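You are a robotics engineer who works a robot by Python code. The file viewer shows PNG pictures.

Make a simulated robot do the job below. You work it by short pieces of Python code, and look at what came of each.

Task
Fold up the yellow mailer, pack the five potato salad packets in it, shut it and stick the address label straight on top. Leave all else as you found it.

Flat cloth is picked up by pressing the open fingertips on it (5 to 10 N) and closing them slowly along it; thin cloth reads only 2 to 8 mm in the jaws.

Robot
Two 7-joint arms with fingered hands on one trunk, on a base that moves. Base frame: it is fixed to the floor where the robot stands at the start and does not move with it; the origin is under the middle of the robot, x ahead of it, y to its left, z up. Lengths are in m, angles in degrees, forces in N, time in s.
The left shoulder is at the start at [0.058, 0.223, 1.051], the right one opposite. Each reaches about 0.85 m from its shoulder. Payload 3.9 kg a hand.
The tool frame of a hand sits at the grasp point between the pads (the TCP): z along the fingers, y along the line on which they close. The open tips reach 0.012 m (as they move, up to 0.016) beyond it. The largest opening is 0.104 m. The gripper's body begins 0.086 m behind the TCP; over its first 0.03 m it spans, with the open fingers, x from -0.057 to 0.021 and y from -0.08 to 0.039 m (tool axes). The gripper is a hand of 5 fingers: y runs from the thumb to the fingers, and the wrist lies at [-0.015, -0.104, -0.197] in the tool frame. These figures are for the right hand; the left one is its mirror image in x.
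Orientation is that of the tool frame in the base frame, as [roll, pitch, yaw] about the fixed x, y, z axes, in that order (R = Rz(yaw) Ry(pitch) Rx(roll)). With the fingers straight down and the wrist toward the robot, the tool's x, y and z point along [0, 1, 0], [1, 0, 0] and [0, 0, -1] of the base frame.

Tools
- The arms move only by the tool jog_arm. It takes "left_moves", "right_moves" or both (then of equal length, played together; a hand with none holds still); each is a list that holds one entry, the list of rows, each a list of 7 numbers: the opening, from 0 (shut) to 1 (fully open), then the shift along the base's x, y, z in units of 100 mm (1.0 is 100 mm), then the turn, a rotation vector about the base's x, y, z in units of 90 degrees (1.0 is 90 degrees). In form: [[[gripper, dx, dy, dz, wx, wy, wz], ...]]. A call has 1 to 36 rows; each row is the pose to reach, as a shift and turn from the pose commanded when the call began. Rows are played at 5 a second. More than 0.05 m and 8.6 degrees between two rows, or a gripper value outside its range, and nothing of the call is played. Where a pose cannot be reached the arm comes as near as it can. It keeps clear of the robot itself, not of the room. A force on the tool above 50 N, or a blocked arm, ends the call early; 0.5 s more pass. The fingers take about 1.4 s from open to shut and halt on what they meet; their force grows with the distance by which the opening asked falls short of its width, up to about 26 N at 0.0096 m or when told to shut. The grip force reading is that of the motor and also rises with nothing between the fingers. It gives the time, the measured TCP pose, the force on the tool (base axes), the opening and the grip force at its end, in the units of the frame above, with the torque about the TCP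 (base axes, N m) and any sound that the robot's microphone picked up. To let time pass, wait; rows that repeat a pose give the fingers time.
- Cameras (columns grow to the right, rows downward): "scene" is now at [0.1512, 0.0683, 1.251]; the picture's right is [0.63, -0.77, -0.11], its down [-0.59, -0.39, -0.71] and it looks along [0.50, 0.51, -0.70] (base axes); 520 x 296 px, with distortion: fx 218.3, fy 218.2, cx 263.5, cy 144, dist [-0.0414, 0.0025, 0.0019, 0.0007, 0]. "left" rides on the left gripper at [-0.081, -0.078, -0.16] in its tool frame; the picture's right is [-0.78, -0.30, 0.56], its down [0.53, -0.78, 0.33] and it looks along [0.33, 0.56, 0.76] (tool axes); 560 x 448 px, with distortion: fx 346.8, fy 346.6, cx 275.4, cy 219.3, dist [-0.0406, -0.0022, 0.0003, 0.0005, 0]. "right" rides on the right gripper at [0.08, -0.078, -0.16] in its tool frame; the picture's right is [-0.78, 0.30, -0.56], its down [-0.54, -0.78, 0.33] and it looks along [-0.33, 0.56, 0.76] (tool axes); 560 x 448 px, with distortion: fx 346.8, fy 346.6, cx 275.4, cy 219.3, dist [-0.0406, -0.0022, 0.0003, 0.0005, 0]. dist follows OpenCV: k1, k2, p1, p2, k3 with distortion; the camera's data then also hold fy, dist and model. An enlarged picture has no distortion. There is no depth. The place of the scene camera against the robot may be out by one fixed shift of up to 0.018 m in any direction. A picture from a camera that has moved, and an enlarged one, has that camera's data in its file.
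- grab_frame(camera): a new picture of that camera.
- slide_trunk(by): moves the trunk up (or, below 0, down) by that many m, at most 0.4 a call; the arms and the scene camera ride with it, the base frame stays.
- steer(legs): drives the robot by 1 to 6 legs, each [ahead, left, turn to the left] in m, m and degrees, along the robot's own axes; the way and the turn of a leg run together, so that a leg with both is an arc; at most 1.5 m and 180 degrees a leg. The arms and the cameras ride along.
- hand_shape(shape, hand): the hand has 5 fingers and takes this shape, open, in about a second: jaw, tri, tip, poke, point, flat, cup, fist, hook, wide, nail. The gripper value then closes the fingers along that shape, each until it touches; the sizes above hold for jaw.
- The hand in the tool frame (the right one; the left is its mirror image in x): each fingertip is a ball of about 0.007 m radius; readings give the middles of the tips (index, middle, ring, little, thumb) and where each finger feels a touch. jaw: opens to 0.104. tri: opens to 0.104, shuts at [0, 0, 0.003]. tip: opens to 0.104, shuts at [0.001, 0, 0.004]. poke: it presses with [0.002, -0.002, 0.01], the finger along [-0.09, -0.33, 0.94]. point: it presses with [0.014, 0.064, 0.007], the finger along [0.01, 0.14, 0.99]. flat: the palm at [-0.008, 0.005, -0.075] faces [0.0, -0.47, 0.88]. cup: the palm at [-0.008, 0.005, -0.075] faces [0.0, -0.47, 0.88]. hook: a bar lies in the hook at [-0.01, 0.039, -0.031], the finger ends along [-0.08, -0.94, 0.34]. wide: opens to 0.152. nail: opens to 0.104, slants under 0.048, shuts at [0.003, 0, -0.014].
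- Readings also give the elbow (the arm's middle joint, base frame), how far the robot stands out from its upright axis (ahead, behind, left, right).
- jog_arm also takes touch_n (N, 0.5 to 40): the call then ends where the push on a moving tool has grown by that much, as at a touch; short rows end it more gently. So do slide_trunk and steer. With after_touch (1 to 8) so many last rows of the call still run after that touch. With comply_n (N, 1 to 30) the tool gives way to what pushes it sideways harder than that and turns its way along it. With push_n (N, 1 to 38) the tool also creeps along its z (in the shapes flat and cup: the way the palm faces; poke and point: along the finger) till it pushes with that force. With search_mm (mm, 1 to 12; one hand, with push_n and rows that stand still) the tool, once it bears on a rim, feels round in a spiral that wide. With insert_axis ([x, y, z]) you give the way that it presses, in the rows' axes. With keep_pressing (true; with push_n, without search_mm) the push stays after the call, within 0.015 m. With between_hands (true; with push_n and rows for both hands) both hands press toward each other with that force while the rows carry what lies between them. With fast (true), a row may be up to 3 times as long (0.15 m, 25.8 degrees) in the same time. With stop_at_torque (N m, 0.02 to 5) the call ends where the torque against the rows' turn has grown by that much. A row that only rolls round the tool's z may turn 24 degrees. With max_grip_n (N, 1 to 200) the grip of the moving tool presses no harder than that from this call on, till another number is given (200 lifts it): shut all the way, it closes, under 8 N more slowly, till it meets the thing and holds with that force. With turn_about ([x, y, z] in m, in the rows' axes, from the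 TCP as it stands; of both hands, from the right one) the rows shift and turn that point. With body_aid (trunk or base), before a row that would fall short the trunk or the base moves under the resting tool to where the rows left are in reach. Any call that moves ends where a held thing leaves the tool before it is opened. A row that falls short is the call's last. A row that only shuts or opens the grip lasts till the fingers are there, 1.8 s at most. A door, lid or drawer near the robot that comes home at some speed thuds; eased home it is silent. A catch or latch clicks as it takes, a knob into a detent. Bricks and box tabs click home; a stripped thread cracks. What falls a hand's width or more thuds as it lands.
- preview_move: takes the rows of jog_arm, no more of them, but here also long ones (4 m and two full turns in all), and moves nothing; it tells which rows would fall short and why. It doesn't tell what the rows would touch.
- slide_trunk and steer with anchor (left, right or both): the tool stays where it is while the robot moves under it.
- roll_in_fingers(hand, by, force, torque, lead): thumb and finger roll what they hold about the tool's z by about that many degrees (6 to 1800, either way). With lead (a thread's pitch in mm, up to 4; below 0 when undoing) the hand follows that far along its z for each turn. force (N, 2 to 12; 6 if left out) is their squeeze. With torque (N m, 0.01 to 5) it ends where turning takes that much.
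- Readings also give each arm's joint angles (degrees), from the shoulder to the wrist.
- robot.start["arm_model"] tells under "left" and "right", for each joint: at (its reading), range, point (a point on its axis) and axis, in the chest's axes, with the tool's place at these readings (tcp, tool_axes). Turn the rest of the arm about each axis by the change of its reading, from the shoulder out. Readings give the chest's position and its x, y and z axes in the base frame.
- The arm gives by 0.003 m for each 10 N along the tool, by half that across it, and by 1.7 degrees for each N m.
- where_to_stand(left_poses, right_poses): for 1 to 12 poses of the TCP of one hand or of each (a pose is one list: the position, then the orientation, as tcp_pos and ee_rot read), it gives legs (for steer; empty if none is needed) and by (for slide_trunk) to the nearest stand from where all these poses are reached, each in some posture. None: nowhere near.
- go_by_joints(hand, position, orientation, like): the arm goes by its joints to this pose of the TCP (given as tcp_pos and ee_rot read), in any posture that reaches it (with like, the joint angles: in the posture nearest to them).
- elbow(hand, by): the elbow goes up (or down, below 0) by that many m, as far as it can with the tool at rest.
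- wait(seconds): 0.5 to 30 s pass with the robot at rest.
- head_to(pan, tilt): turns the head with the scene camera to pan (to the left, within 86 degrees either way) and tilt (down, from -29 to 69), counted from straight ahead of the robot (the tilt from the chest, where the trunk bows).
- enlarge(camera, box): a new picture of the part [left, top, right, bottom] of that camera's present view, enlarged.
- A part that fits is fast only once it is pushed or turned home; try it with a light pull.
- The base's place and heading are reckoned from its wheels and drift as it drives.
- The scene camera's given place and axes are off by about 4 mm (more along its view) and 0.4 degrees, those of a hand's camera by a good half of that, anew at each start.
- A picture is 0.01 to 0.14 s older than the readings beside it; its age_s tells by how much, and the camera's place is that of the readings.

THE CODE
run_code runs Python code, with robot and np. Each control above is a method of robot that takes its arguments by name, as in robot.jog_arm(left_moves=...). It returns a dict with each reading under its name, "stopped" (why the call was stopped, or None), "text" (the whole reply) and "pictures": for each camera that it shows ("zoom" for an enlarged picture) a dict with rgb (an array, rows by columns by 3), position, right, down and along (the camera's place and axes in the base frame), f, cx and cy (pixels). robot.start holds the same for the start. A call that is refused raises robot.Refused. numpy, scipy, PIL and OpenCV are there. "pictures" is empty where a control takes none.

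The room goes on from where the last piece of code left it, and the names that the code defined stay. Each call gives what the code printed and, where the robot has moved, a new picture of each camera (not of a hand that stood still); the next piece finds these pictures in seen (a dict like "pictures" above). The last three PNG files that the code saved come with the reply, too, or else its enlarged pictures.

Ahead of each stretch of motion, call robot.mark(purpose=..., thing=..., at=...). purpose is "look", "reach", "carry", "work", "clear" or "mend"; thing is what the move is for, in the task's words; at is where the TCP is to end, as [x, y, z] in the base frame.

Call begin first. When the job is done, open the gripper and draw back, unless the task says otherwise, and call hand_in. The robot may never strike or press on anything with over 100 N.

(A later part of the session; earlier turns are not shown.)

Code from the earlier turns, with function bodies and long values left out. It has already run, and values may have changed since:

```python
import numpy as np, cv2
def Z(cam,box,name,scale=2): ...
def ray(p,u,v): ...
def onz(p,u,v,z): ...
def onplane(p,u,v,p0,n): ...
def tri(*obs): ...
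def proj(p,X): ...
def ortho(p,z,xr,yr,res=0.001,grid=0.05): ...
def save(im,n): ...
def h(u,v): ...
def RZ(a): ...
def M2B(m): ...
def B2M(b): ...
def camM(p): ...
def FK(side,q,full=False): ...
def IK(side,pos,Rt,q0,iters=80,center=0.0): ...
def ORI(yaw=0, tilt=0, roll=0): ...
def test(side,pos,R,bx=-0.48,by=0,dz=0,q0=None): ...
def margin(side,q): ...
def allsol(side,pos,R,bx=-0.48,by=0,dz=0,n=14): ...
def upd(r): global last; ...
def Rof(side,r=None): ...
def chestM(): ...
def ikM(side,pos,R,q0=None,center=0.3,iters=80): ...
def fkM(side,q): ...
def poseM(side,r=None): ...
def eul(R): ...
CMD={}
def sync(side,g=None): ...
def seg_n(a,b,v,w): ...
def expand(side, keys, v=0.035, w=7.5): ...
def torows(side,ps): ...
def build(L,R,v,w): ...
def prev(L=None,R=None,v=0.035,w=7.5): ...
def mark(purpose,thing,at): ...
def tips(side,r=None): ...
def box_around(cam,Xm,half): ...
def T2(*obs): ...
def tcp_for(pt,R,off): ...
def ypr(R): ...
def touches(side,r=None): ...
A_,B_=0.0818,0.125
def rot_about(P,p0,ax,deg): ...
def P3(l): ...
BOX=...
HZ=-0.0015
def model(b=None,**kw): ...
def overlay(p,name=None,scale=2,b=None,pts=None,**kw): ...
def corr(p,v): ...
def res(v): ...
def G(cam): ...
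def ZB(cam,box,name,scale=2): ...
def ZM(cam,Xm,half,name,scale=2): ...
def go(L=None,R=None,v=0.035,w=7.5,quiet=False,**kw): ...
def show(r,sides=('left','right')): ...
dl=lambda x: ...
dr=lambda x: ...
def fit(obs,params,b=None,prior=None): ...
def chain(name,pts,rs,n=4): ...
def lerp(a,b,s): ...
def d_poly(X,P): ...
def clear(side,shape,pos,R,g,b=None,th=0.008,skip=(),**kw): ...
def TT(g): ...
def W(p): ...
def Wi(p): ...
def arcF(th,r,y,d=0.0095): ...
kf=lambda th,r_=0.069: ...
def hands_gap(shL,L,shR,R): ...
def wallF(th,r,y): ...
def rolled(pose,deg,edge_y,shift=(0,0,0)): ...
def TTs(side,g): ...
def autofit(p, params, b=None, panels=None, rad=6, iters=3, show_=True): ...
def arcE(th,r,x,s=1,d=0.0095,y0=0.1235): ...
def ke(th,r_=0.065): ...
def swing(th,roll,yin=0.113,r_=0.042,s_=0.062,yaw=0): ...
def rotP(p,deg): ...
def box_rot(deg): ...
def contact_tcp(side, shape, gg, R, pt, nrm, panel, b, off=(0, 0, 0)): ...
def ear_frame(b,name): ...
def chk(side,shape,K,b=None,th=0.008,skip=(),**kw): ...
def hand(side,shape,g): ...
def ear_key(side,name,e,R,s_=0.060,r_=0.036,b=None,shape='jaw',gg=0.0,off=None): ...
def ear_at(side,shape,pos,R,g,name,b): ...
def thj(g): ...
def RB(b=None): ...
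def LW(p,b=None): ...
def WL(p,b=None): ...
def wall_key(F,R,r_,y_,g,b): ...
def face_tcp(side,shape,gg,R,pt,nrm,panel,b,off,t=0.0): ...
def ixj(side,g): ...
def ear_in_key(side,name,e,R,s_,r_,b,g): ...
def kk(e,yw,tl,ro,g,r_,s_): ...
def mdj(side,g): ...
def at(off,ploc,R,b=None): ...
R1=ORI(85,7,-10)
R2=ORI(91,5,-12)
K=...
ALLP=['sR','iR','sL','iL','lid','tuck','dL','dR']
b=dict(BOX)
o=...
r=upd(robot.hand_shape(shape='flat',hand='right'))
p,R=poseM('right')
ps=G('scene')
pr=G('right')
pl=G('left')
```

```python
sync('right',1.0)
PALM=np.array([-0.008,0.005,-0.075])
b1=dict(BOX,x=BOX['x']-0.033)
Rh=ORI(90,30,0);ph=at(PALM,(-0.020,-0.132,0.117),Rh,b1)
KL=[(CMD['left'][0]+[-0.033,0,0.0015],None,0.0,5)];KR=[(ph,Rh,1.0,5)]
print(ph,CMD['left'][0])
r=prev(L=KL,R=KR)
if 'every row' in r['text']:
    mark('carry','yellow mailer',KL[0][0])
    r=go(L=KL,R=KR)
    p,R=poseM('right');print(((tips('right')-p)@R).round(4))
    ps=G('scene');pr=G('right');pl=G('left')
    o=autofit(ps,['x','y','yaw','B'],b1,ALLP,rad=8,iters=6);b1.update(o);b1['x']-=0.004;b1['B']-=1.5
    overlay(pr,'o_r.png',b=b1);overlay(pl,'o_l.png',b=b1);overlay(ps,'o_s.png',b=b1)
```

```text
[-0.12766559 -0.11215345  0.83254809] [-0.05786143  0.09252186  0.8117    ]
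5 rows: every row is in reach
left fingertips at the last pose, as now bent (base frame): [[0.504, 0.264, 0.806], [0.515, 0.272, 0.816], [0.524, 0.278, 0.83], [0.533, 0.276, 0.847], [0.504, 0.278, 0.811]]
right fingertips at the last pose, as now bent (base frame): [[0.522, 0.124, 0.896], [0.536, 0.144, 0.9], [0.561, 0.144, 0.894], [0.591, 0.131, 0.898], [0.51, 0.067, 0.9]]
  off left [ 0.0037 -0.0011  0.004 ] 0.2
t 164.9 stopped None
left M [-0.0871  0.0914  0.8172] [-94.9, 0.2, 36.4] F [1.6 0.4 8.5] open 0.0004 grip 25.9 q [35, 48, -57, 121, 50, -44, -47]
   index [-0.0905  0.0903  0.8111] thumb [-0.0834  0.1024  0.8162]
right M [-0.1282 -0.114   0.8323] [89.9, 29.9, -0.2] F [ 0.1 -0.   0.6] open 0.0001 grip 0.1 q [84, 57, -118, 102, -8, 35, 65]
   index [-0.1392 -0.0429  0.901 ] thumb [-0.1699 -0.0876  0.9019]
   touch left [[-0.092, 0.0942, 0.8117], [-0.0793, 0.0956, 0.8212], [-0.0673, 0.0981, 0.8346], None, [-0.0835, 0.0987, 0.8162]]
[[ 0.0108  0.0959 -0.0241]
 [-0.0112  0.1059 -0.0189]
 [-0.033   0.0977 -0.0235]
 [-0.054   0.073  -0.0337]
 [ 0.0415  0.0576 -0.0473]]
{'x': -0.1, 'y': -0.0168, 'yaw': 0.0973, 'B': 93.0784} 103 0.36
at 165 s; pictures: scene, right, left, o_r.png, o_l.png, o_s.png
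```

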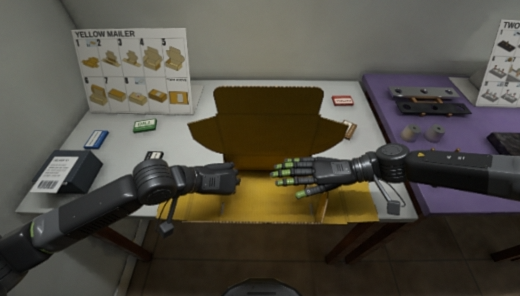

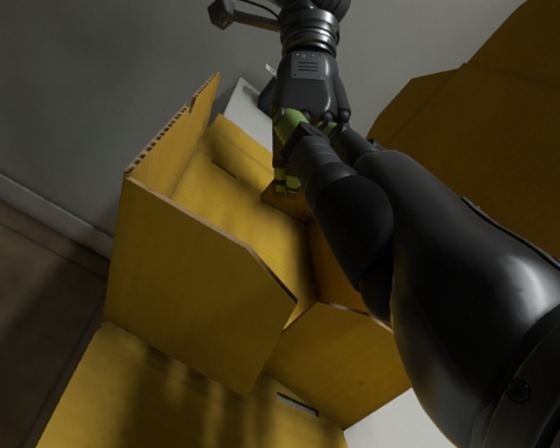

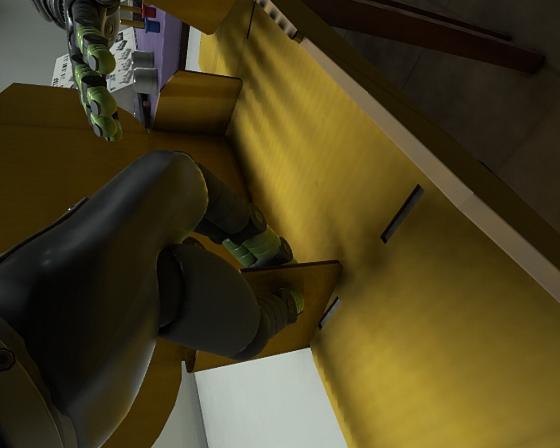

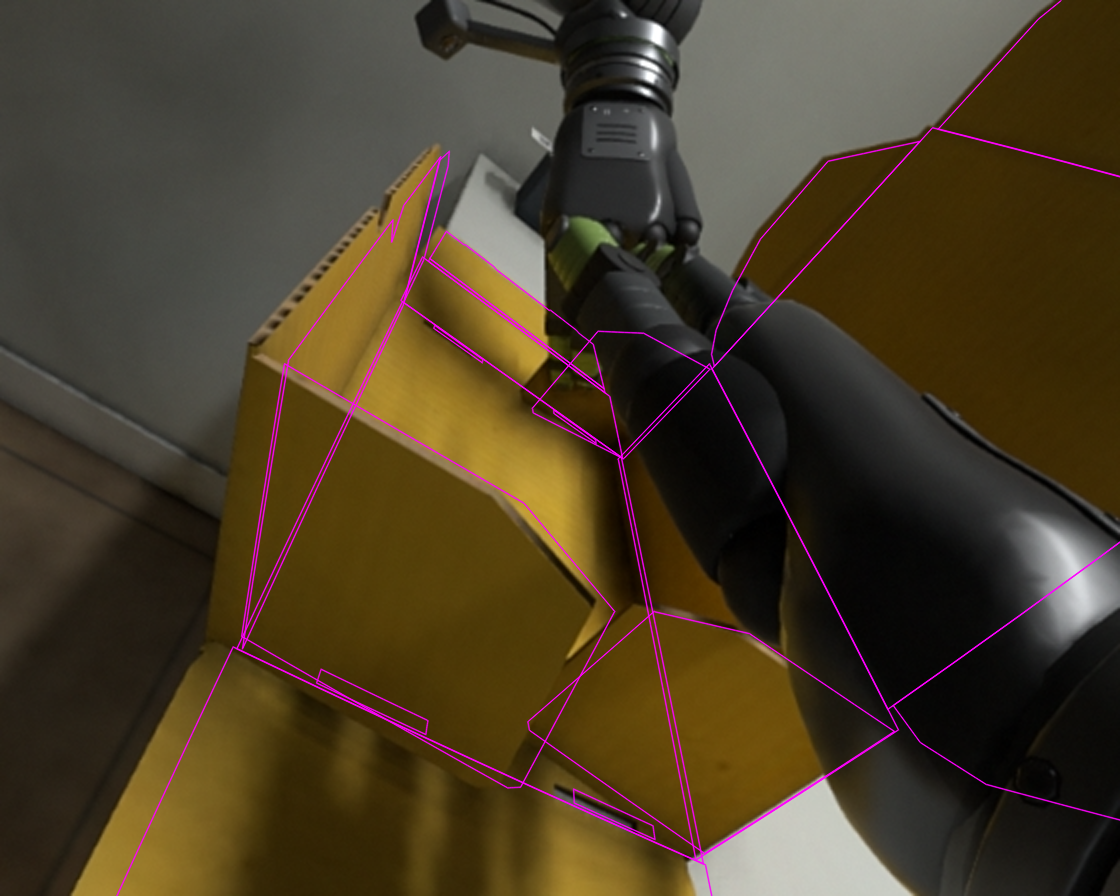

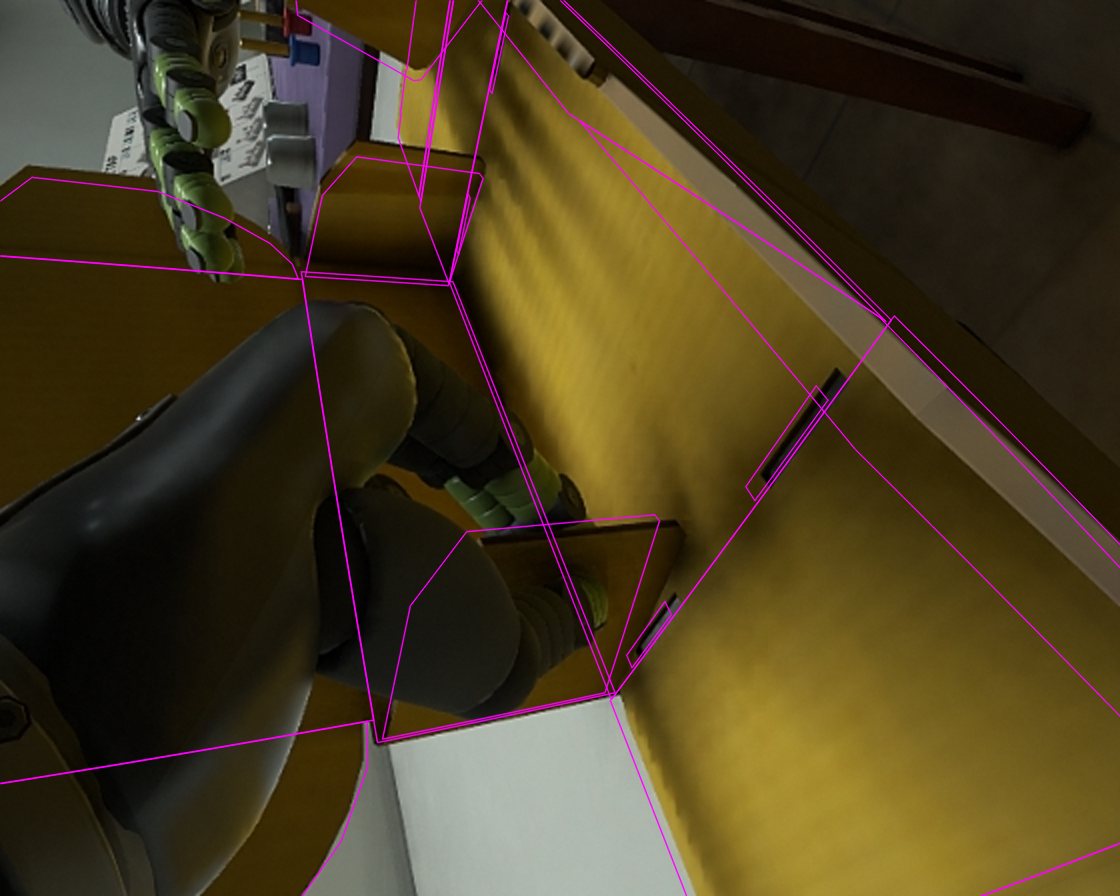

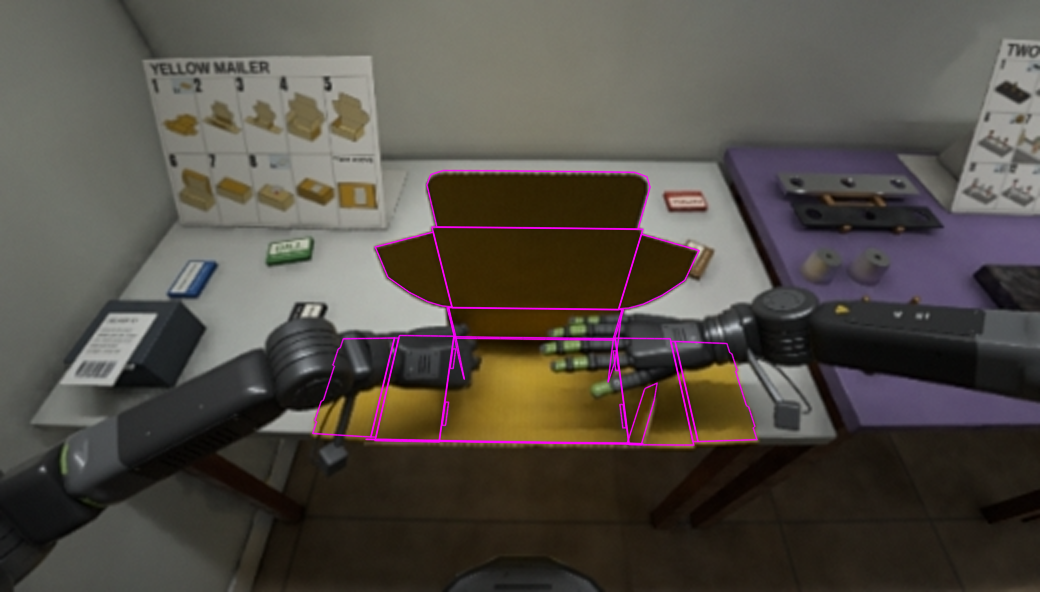

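```python
obs=[(pr,(258,352),'front',5),(pr,(495,492),'eFR',4),(pr,(595,601),'eFR',3),(pr,(205,648),'bottom',2),(pr,(630,603),'eBR',3),(pr,(557,785),'slotBR',0),(pr,(690,864),'bottom',1),(pr,(827,160),'dL',5),(pr,(930,128),'lid',1),(pl,(838,369),'slotFL',1),(pl,(762,474),'slotFL',0),(pl,(676,595),'slotBL',0),(pl,(620,697),'bottom',0),(pl,(680,522),'eBL',1),(pl,(30,167),'dR',4)]
o=fit(obs,['x','y','yaw','F','eFR','eBR','B','eBL','lid'],b=b1)
b=dict(b1);b.update(o);overlay(pr,'o_r.png',b=b);overlay(pl,'o_l.png',b=b)
z=ZM('scene',[-0.13,-0.13,0.87],60,'z1.png');overlay(z,'z1.png',b=b)
```

```text
{'x': -0.1099, 'y': -0.0173, 'yaw': -0.1433, 'F': 70.392, 'eFR': 68.3387, 'eBR': 102.2347, 'B': 93.0564, 'eBL': 101.0857, 'lid': -1.4931} res [ 2.4 -5.3  1.7 -1.2 -2.7  0.2  3.5 -5.5 -1.1 -0.1 -0.  -1.1 -0.2 -2.1
 -1.4 -1.7 -0.3 -2.6 -4.7 -1.7 -3.6 -1.7 -2.7 -2.8 -2.4 -3.4  1.  -0.8
 63.3  5.8]
at 165 s; pictures: o_r.png, o_l.png, z1.png
```

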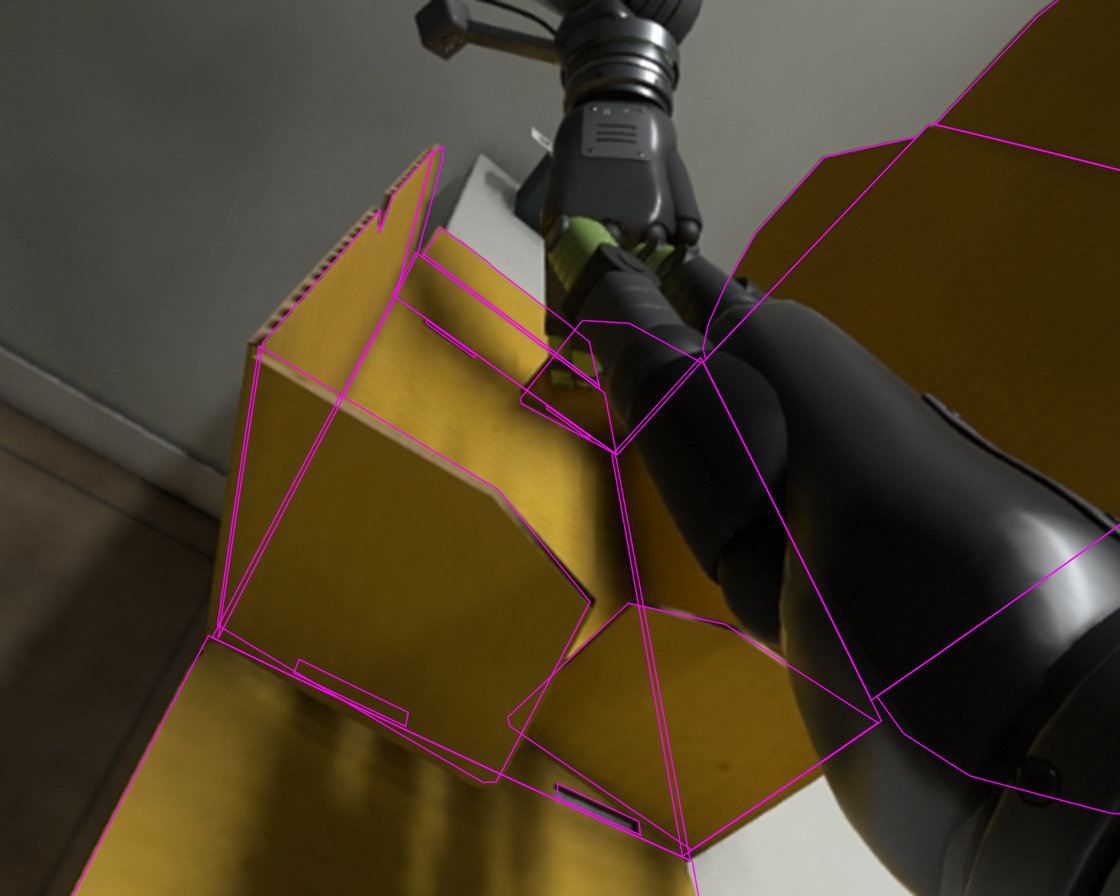

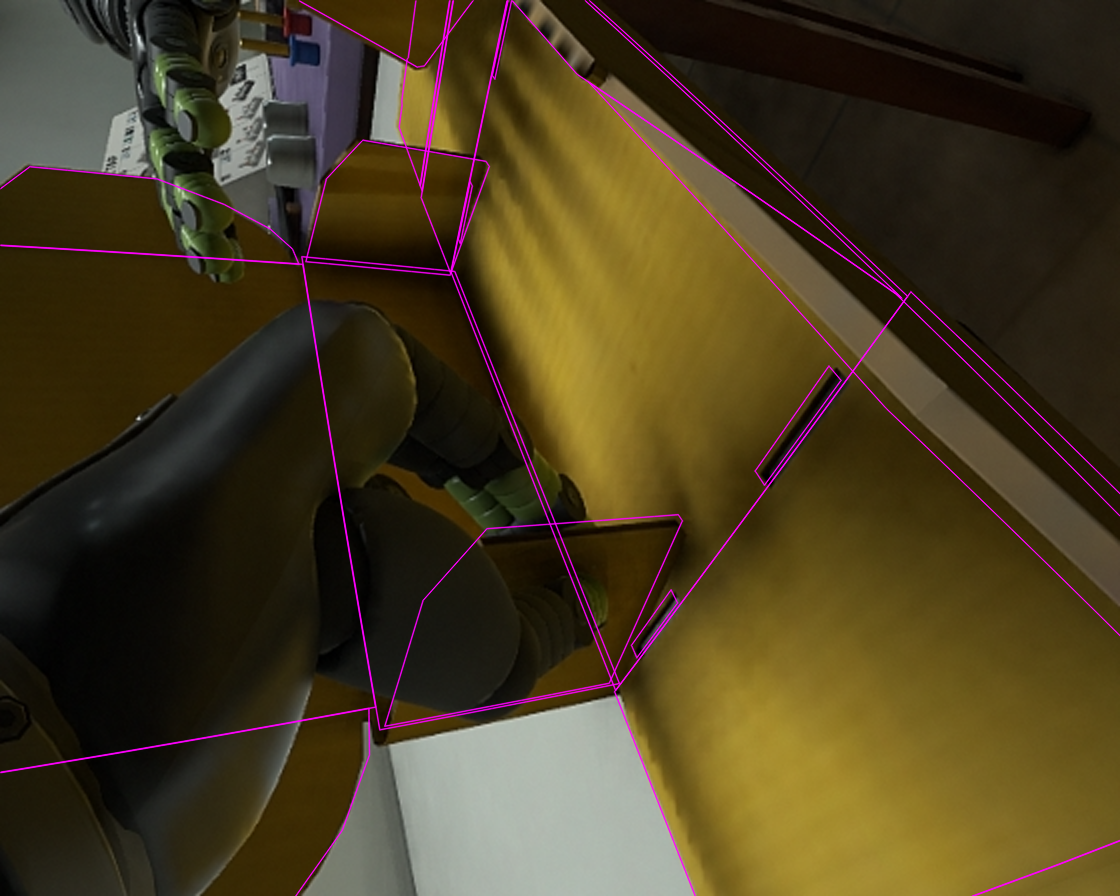

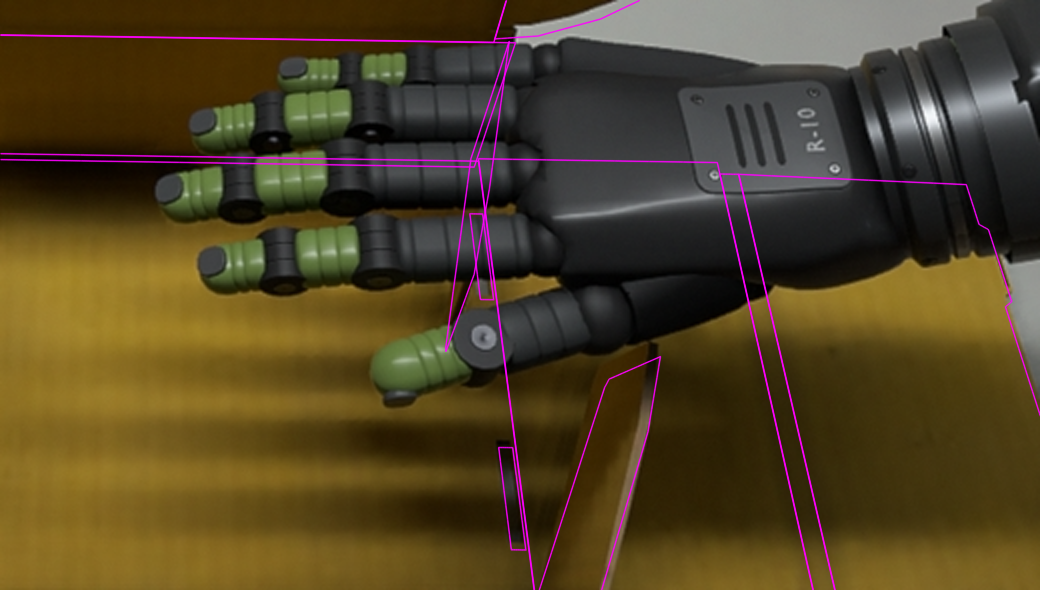

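```python
BOX.update(x=-0.110,y=-0.0168,yaw=-0.2,F=70.4,eFR=68.3,eBR=102,B=92,eBL=102,lid=0)
z=ZB('left',[10,0,190,144],'z1.png')
p,R=poseM('right')
def U(x,u,n): return np.array([x,0,0])+u*np.array([0,0.883,0.47])+n*np.array([0,-0.47,0.883])
pts=[p+R@U(x,u,n) for x in(-0.05,-0.03,-0.01,0.01,0.03) for u,n in((-0.03,-0.0686),)]+list(tips('right'))
overlay(z,'z1.png',pts=pts)
pts2=[p+R@U(0.035,u,n) for u in(-0.01,-0.03,-0.05,-0.07) for n in(-0.0686,-0.0586)]
overlay(pr,'o_r.png',pts=pts2+list(tips('right')))
overlay(z1:=ZM('scene',[-0.13,-0.13,0.87],60,'z2.png'),'z2.png',pts=pts+pts2)
```

```text
at 165 s; pictures: z1.png, o_r.png, z2.png
```

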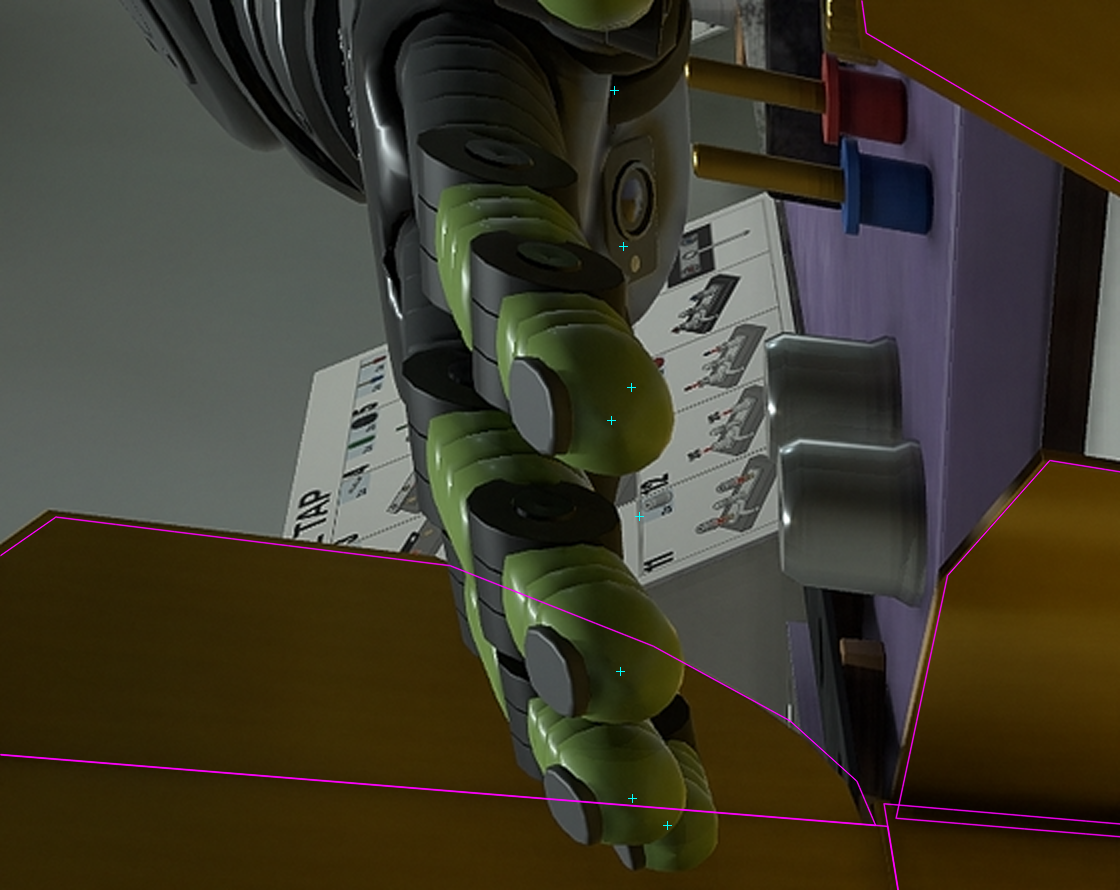

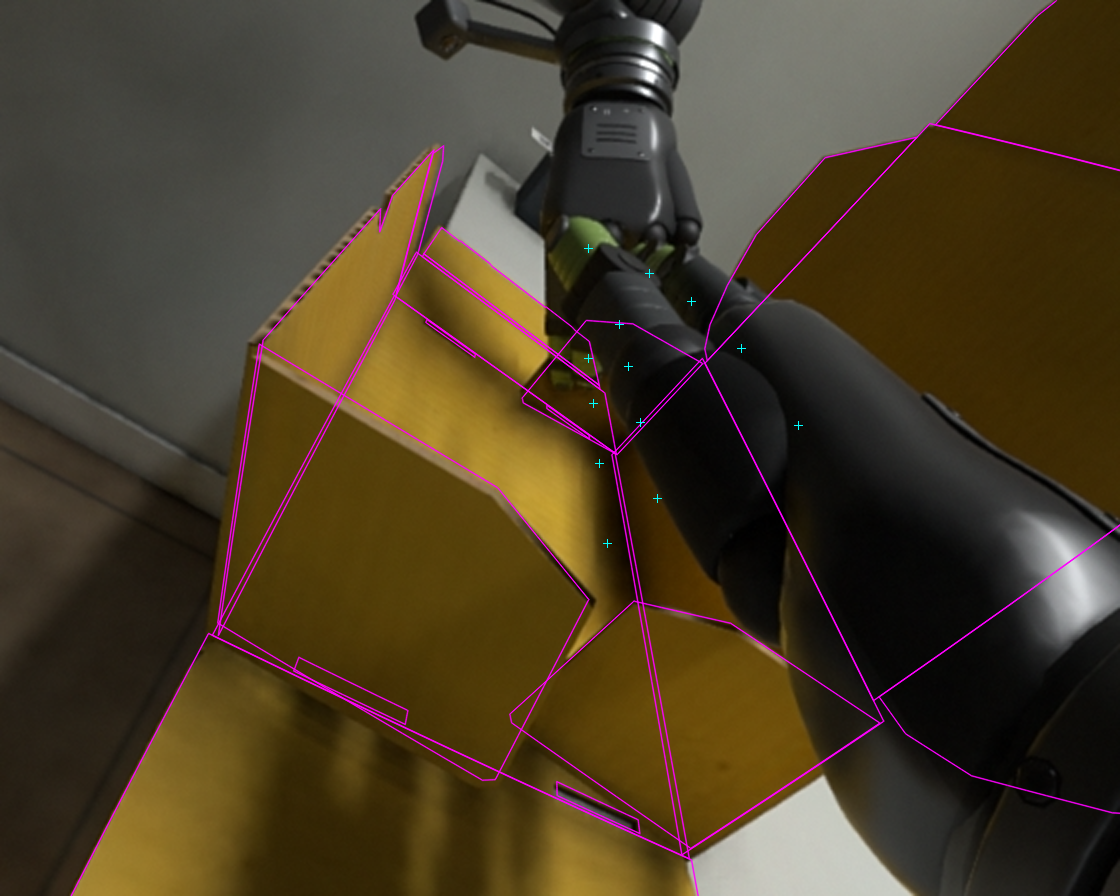

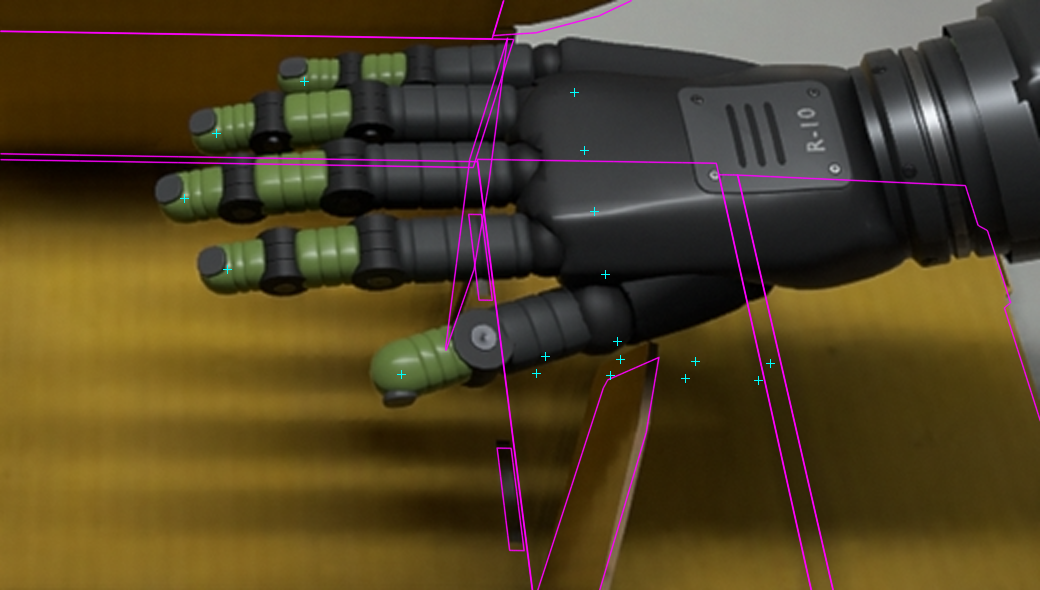

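```python
cT=U(0.031,-0.003,-0.0605);cL=U(-0.049,0.004,-0.072)
Rp=ORI(80,31,7)
def earpt(F,e=68,s=0.042,r=0.0775,shrink=0.0):
    a=np.radians(F);n=s*np.sin(np.radians(e));x=-r*np.cos(a)+n*np.sin(a);z=r*np.sin(a)+n*np.cos(a)
    k=1-shrink/np.hypot(x,z);return np.array([-A_+x*k,-0.1235-s*np.cos(np.radians(e)),HZ+z*k])
K=[(at(cT,earpt(69,shrink=-0.008),Rp),Rp,1.0,3)]+[(at(cT,earpt(F,shrink=s),Rp),Rp,1.0,1) for F,s in((70,0.0015),(75,0.003),(81,0.003),(87,0.003),(91,0.003))]
K.append((K[-1][0]+[0.001,0,-0.005],Rp,1.0,2))
for k in K: print(WL(k[0]+Rp@cT).round(4),WL(k[0]+Rp@cL).round(4),WL(k[0]+Rp@np.array([-0.054,0.073,-0.0337])).round(3),WL(k[0]+Rp@np.array([-0.011,0.106,-0.019])).round(3))
r=prev(R=K)
```

```text
[-0.0724 -0.1392  0.0928] [ 0.0083 -0.1467  0.0948] [ 0.02  -0.103  0.089] [-0.015 -0.061  0.098]
[-0.0719 -0.1392  0.0832] [ 0.0089 -0.1467  0.0852] [ 0.021 -0.103  0.079] [-0.015 -0.061  0.089]
[-0.0649 -0.1392  0.0805] [ 0.0159 -0.1467  0.0825] [ 0.028 -0.103  0.076] [-0.008 -0.061  0.086]
[-0.0564 -0.1392  0.0783] [ 0.0244 -0.1467  0.0803] [ 0.036 -0.103  0.074] [ 0.001 -0.061  0.084]
[-0.0482 -0.1392  0.0752] [ 0.0326 -0.1467  0.0772] [ 0.044 -0.103  0.071] [ 0.009 -0.061  0.081]
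[-0.0429 -0.1392  0.0727] [ 0.0379 -0.1467  0.0747] [ 0.05  -0.103  0.068] [ 0.014 -0.061  0.078]
[-0.0419 -0.1392  0.0677] [ 0.0389 -0.1467  0.0697] [ 0.051 -0.103  0.063] [ 0.015 -0.061  0.073]
10 rows: every row is in reach
right fingertips at the last pose, as now bent (base frame): [[0.558, 0.095, 0.859], [0.577, 0.112, 0.857], [0.6, 0.108, 0.855], [0.627, 0.089, 0.847], [0.542, 0.044, 0.863]]
at 165 s; pictures: scene
```

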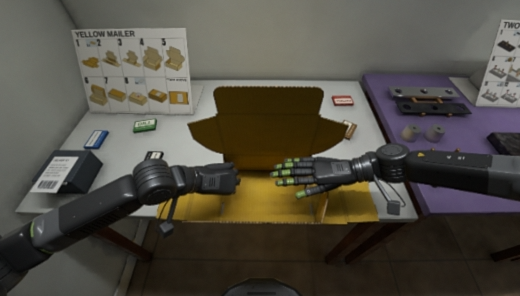

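```python
cT=U(0.029,-0.012,-0.0605);cL=U(-0.050,0.010,-0.070)
Rp=ORI(92,32,6)
K=[(at(cT,earpt(69,shrink=-0.008),Rp),Rp,1.0,3)]+[(at(cT,earpt(F,shrink=s),Rp),Rp,1.0,1) for F,s in((70,0.0015),(75,0.003),(81,0.003),(87,0.003),(91,0.003))]
K.append((K[-1][0]+[0.001,0,-0.004],Rp,1.0,2))
for k in K: print(WL(k[0]+Rp@cT).round(4),WL(k[0]+Rp@cL).round(4),WL(k[0]+Rp@np.array([-0.054,0.073,-0.0337])).round(3),WL(k[0]+Rp@np.array([-0.011,0.106,-0.019])).round(3))
r=prev(R=K)
if 'every row' in r['text']:
    mark('work','right ears of the yellow mailer',K[-1][0])
    r=go(R=K,touch_n=24)
    ps=G('scene');pr=G('right');pl=G('left')
    overlay(pr,'o_r.png',F=91);overlay(pl,'o_l.png',F=91);z=ZM('scene',[-0.12,-0.12,0.85],60,'z1.png');overlay(z,'z1.png',F=91)
```

```text
[-0.0724 -0.1392  0.0928] [ 0.0064 -0.1149  0.0955] [ 0.009 -0.076  0.092] [-0.035 -0.042  0.101]
[-0.0719 -0.1392  0.0832] [ 0.007  -0.1149  0.0858] [ 0.009 -0.076  0.082] [-0.034 -0.042  0.092]
[-0.0649 -0.1392  0.0805] [ 0.014  -0.1149  0.0832] [ 0.016 -0.076  0.08 ] [-0.027 -0.042  0.089]
[-0.0564 -0.1392  0.0783] [ 0.0225 -0.1149  0.081 ] [ 0.025 -0.076  0.077] [-0.019 -0.042  0.087]
[-0.0482 -0.1392  0.0752] [ 0.0307 -0.1149  0.0779] [ 0.033 -0.076  0.074] [-0.011 -0.042  0.084]
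[-0.0429 -0.1392  0.0727] [ 0.0359 -0.1149  0.0753] [ 0.038 -0.076  0.072] [-0.006 -0.042  0.081]
[-0.0419 -0.1392  0.0687] [ 0.0369 -0.1149  0.0713] [ 0.039 -0.076  0.068] [-0.005 -0.042  0.077]
10 rows: every row is in reach
right fingertips at the last pose, as now bent (base frame): [[0.536, 0.1, 0.863], [0.551, 0.12, 0.861], [0.574, 0.122, 0.859], [0.604, 0.108, 0.851], [0.53, 0.046, 0.865]]
  off right [ 0.001  -0.0003  0.0061] 0.7
t 169.3 stopped None
right M [-0.1293 -0.1392  0.7955] [92.4, 31.9, 5.4] F [-1.8 -0.9  9.6] open 0.0001 grip 0.1 q [77, 54, -116, 91, -6, 47, 62]
   index [-0.1362 -0.0708  0.8673] thumb [-0.1632 -0.1176  0.8692]
   touch left [[-0.0915, 0.0939, 0.8125], [-0.079, 0.096, 0.8209], [-0.0672, 0.098, 0.8342], None, [-0.0844, 0.0977, 0.8149]]
   touch right [None, None, None, [-0.0719, -0.1285, 0.8584], [-0.15, -0.1546, 0.8607]]
at 169 s; pictures: scene, right, o_r.png, o_l.png, z1.png
```

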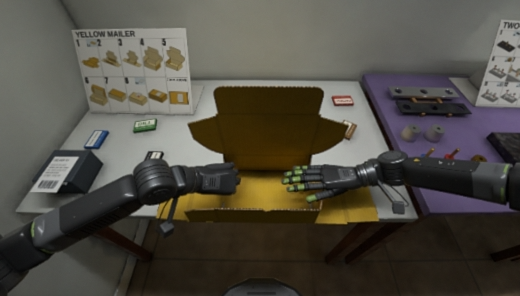

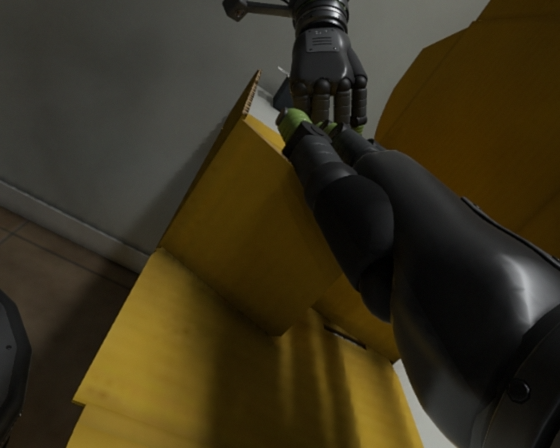

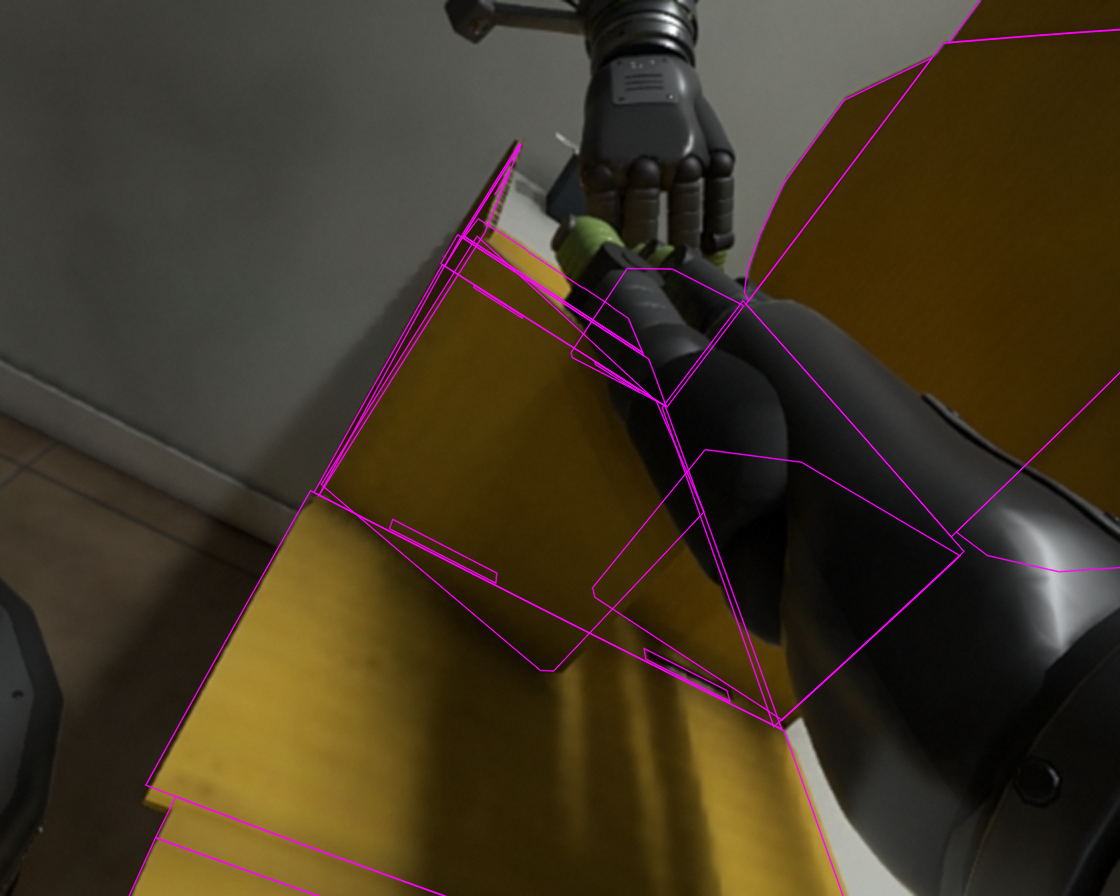

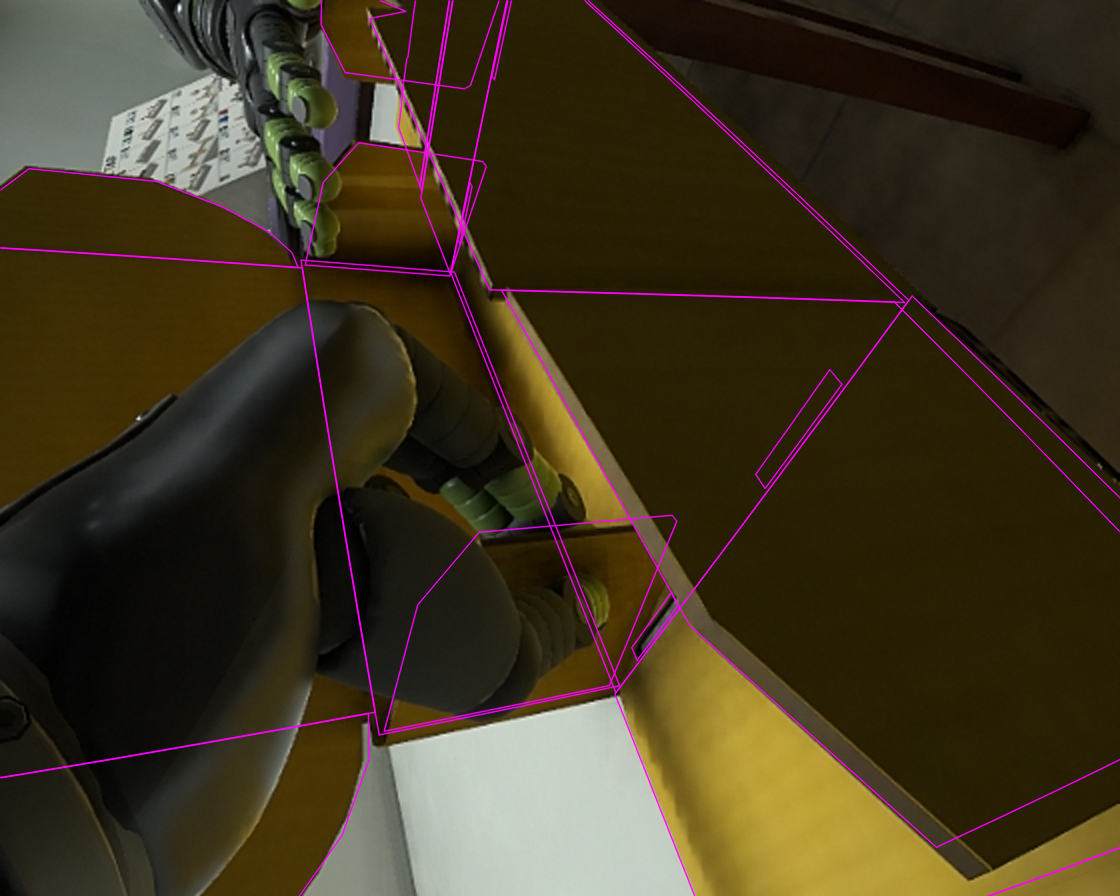

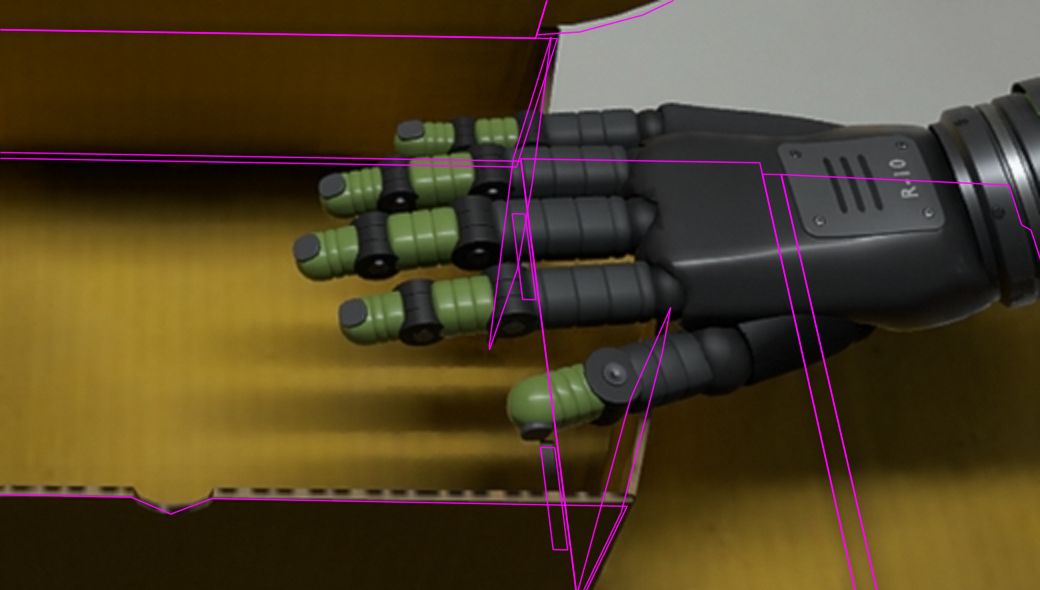

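```python
BOX.update(F=91.5)
pR,RR=CMD['right'][0].copy(),CMD['right'][1].copy();pLc=CMD['left'][0].copy()
cen=pR+RR@((cT+cL)/2)
Rp2=ORI(92,32,7.5);p2=cen+[-0.020,0,-0.005]-Rp2@((cT+cL)/2)
KR=[(pR+[-0.020,0,0],None,1.0,4),(p2,Rp2,1.0,2)]
KL=[(pLc+[-0.020,0,0.001],None,0.0,4),(pLc+[-0.018,-0.001,0.004],None,0.0,2)]
r=prev(L=KL,R=KR)
if 'every row' in r['text']:
    mark('carry','yellow mailer',p2)
    r=go(L=KL,R=KR)
    ps=G('scene');pr=G('right');pl=G('left')
    b1=dict(BOX,x=BOX['x']-0.019)
    o=autofit(ps,['x','y','yaw','B'],b1,ALLP,rad=6,iters=6)
    overlay(pr,'o_r.png',b=b1);overlay(pl,'o_l.png',b=b1);overlay(ps,'o_s.png',b=b1)
```

```text
6 rows: every row is in reach
left fingertips at the last pose, as now bent (base frame): [[0.488, 0.256, 0.81], [0.5, 0.262, 0.82], [0.509, 0.269, 0.833], [0.517, 0.268, 0.851], [0.488, 0.27, 0.815]]
right fingertips at the last pose, as now bent (base frame): [[0.518, 0.092, 0.858], [0.533, 0.112, 0.856], [0.556, 0.114, 0.854], [0.586, 0.101, 0.849], [0.514, 0.038, 0.862]]
  off right [ 0.0026 -0.0018  0.0092] 0.5
t 171.1 stopped None
left M [-0.1084  0.0934  0.8167] [-94.9, 0.1, 36.3] F [2.6 0.4 3.7] open 0.0003 grip 25.9 q [32, 50, -56, 124, 47, -45, -44]
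   index [-0.1118  0.0922  0.8106] thumb [-0.1055  0.1037  0.8142]
right M [-0.1494 -0.1408  0.7941] [92.4, 32.4, 7.5] F [ 3.1 -1.  16.3] open 0.0001 grip 0.1 q [76, 56, -117, 93, -6, 46, 63]
   index [-0.1536 -0.0729  0.8666] thumb [-0.1848 -0.1207  0.8698]
   touch left [[-0.1112, 0.0956, 0.8112], [-0.0982, 0.0982, 0.8215], [-0.0879, 0.1004, 0.8325], None, [-0.1054, 0.0995, 0.8152]]
   touch right [None, None, None, [-0.0879, -0.1319, 0.859], [-0.1689, -0.157, 0.8589]]
{'x': -0.1168, 'y': -0.0161, 'yaw': 0.8105, 'B': 94.5693} 90 0.36
at 171 s; pictures: scene, right, left, o_r.png, o_l.png, o_s.png
```

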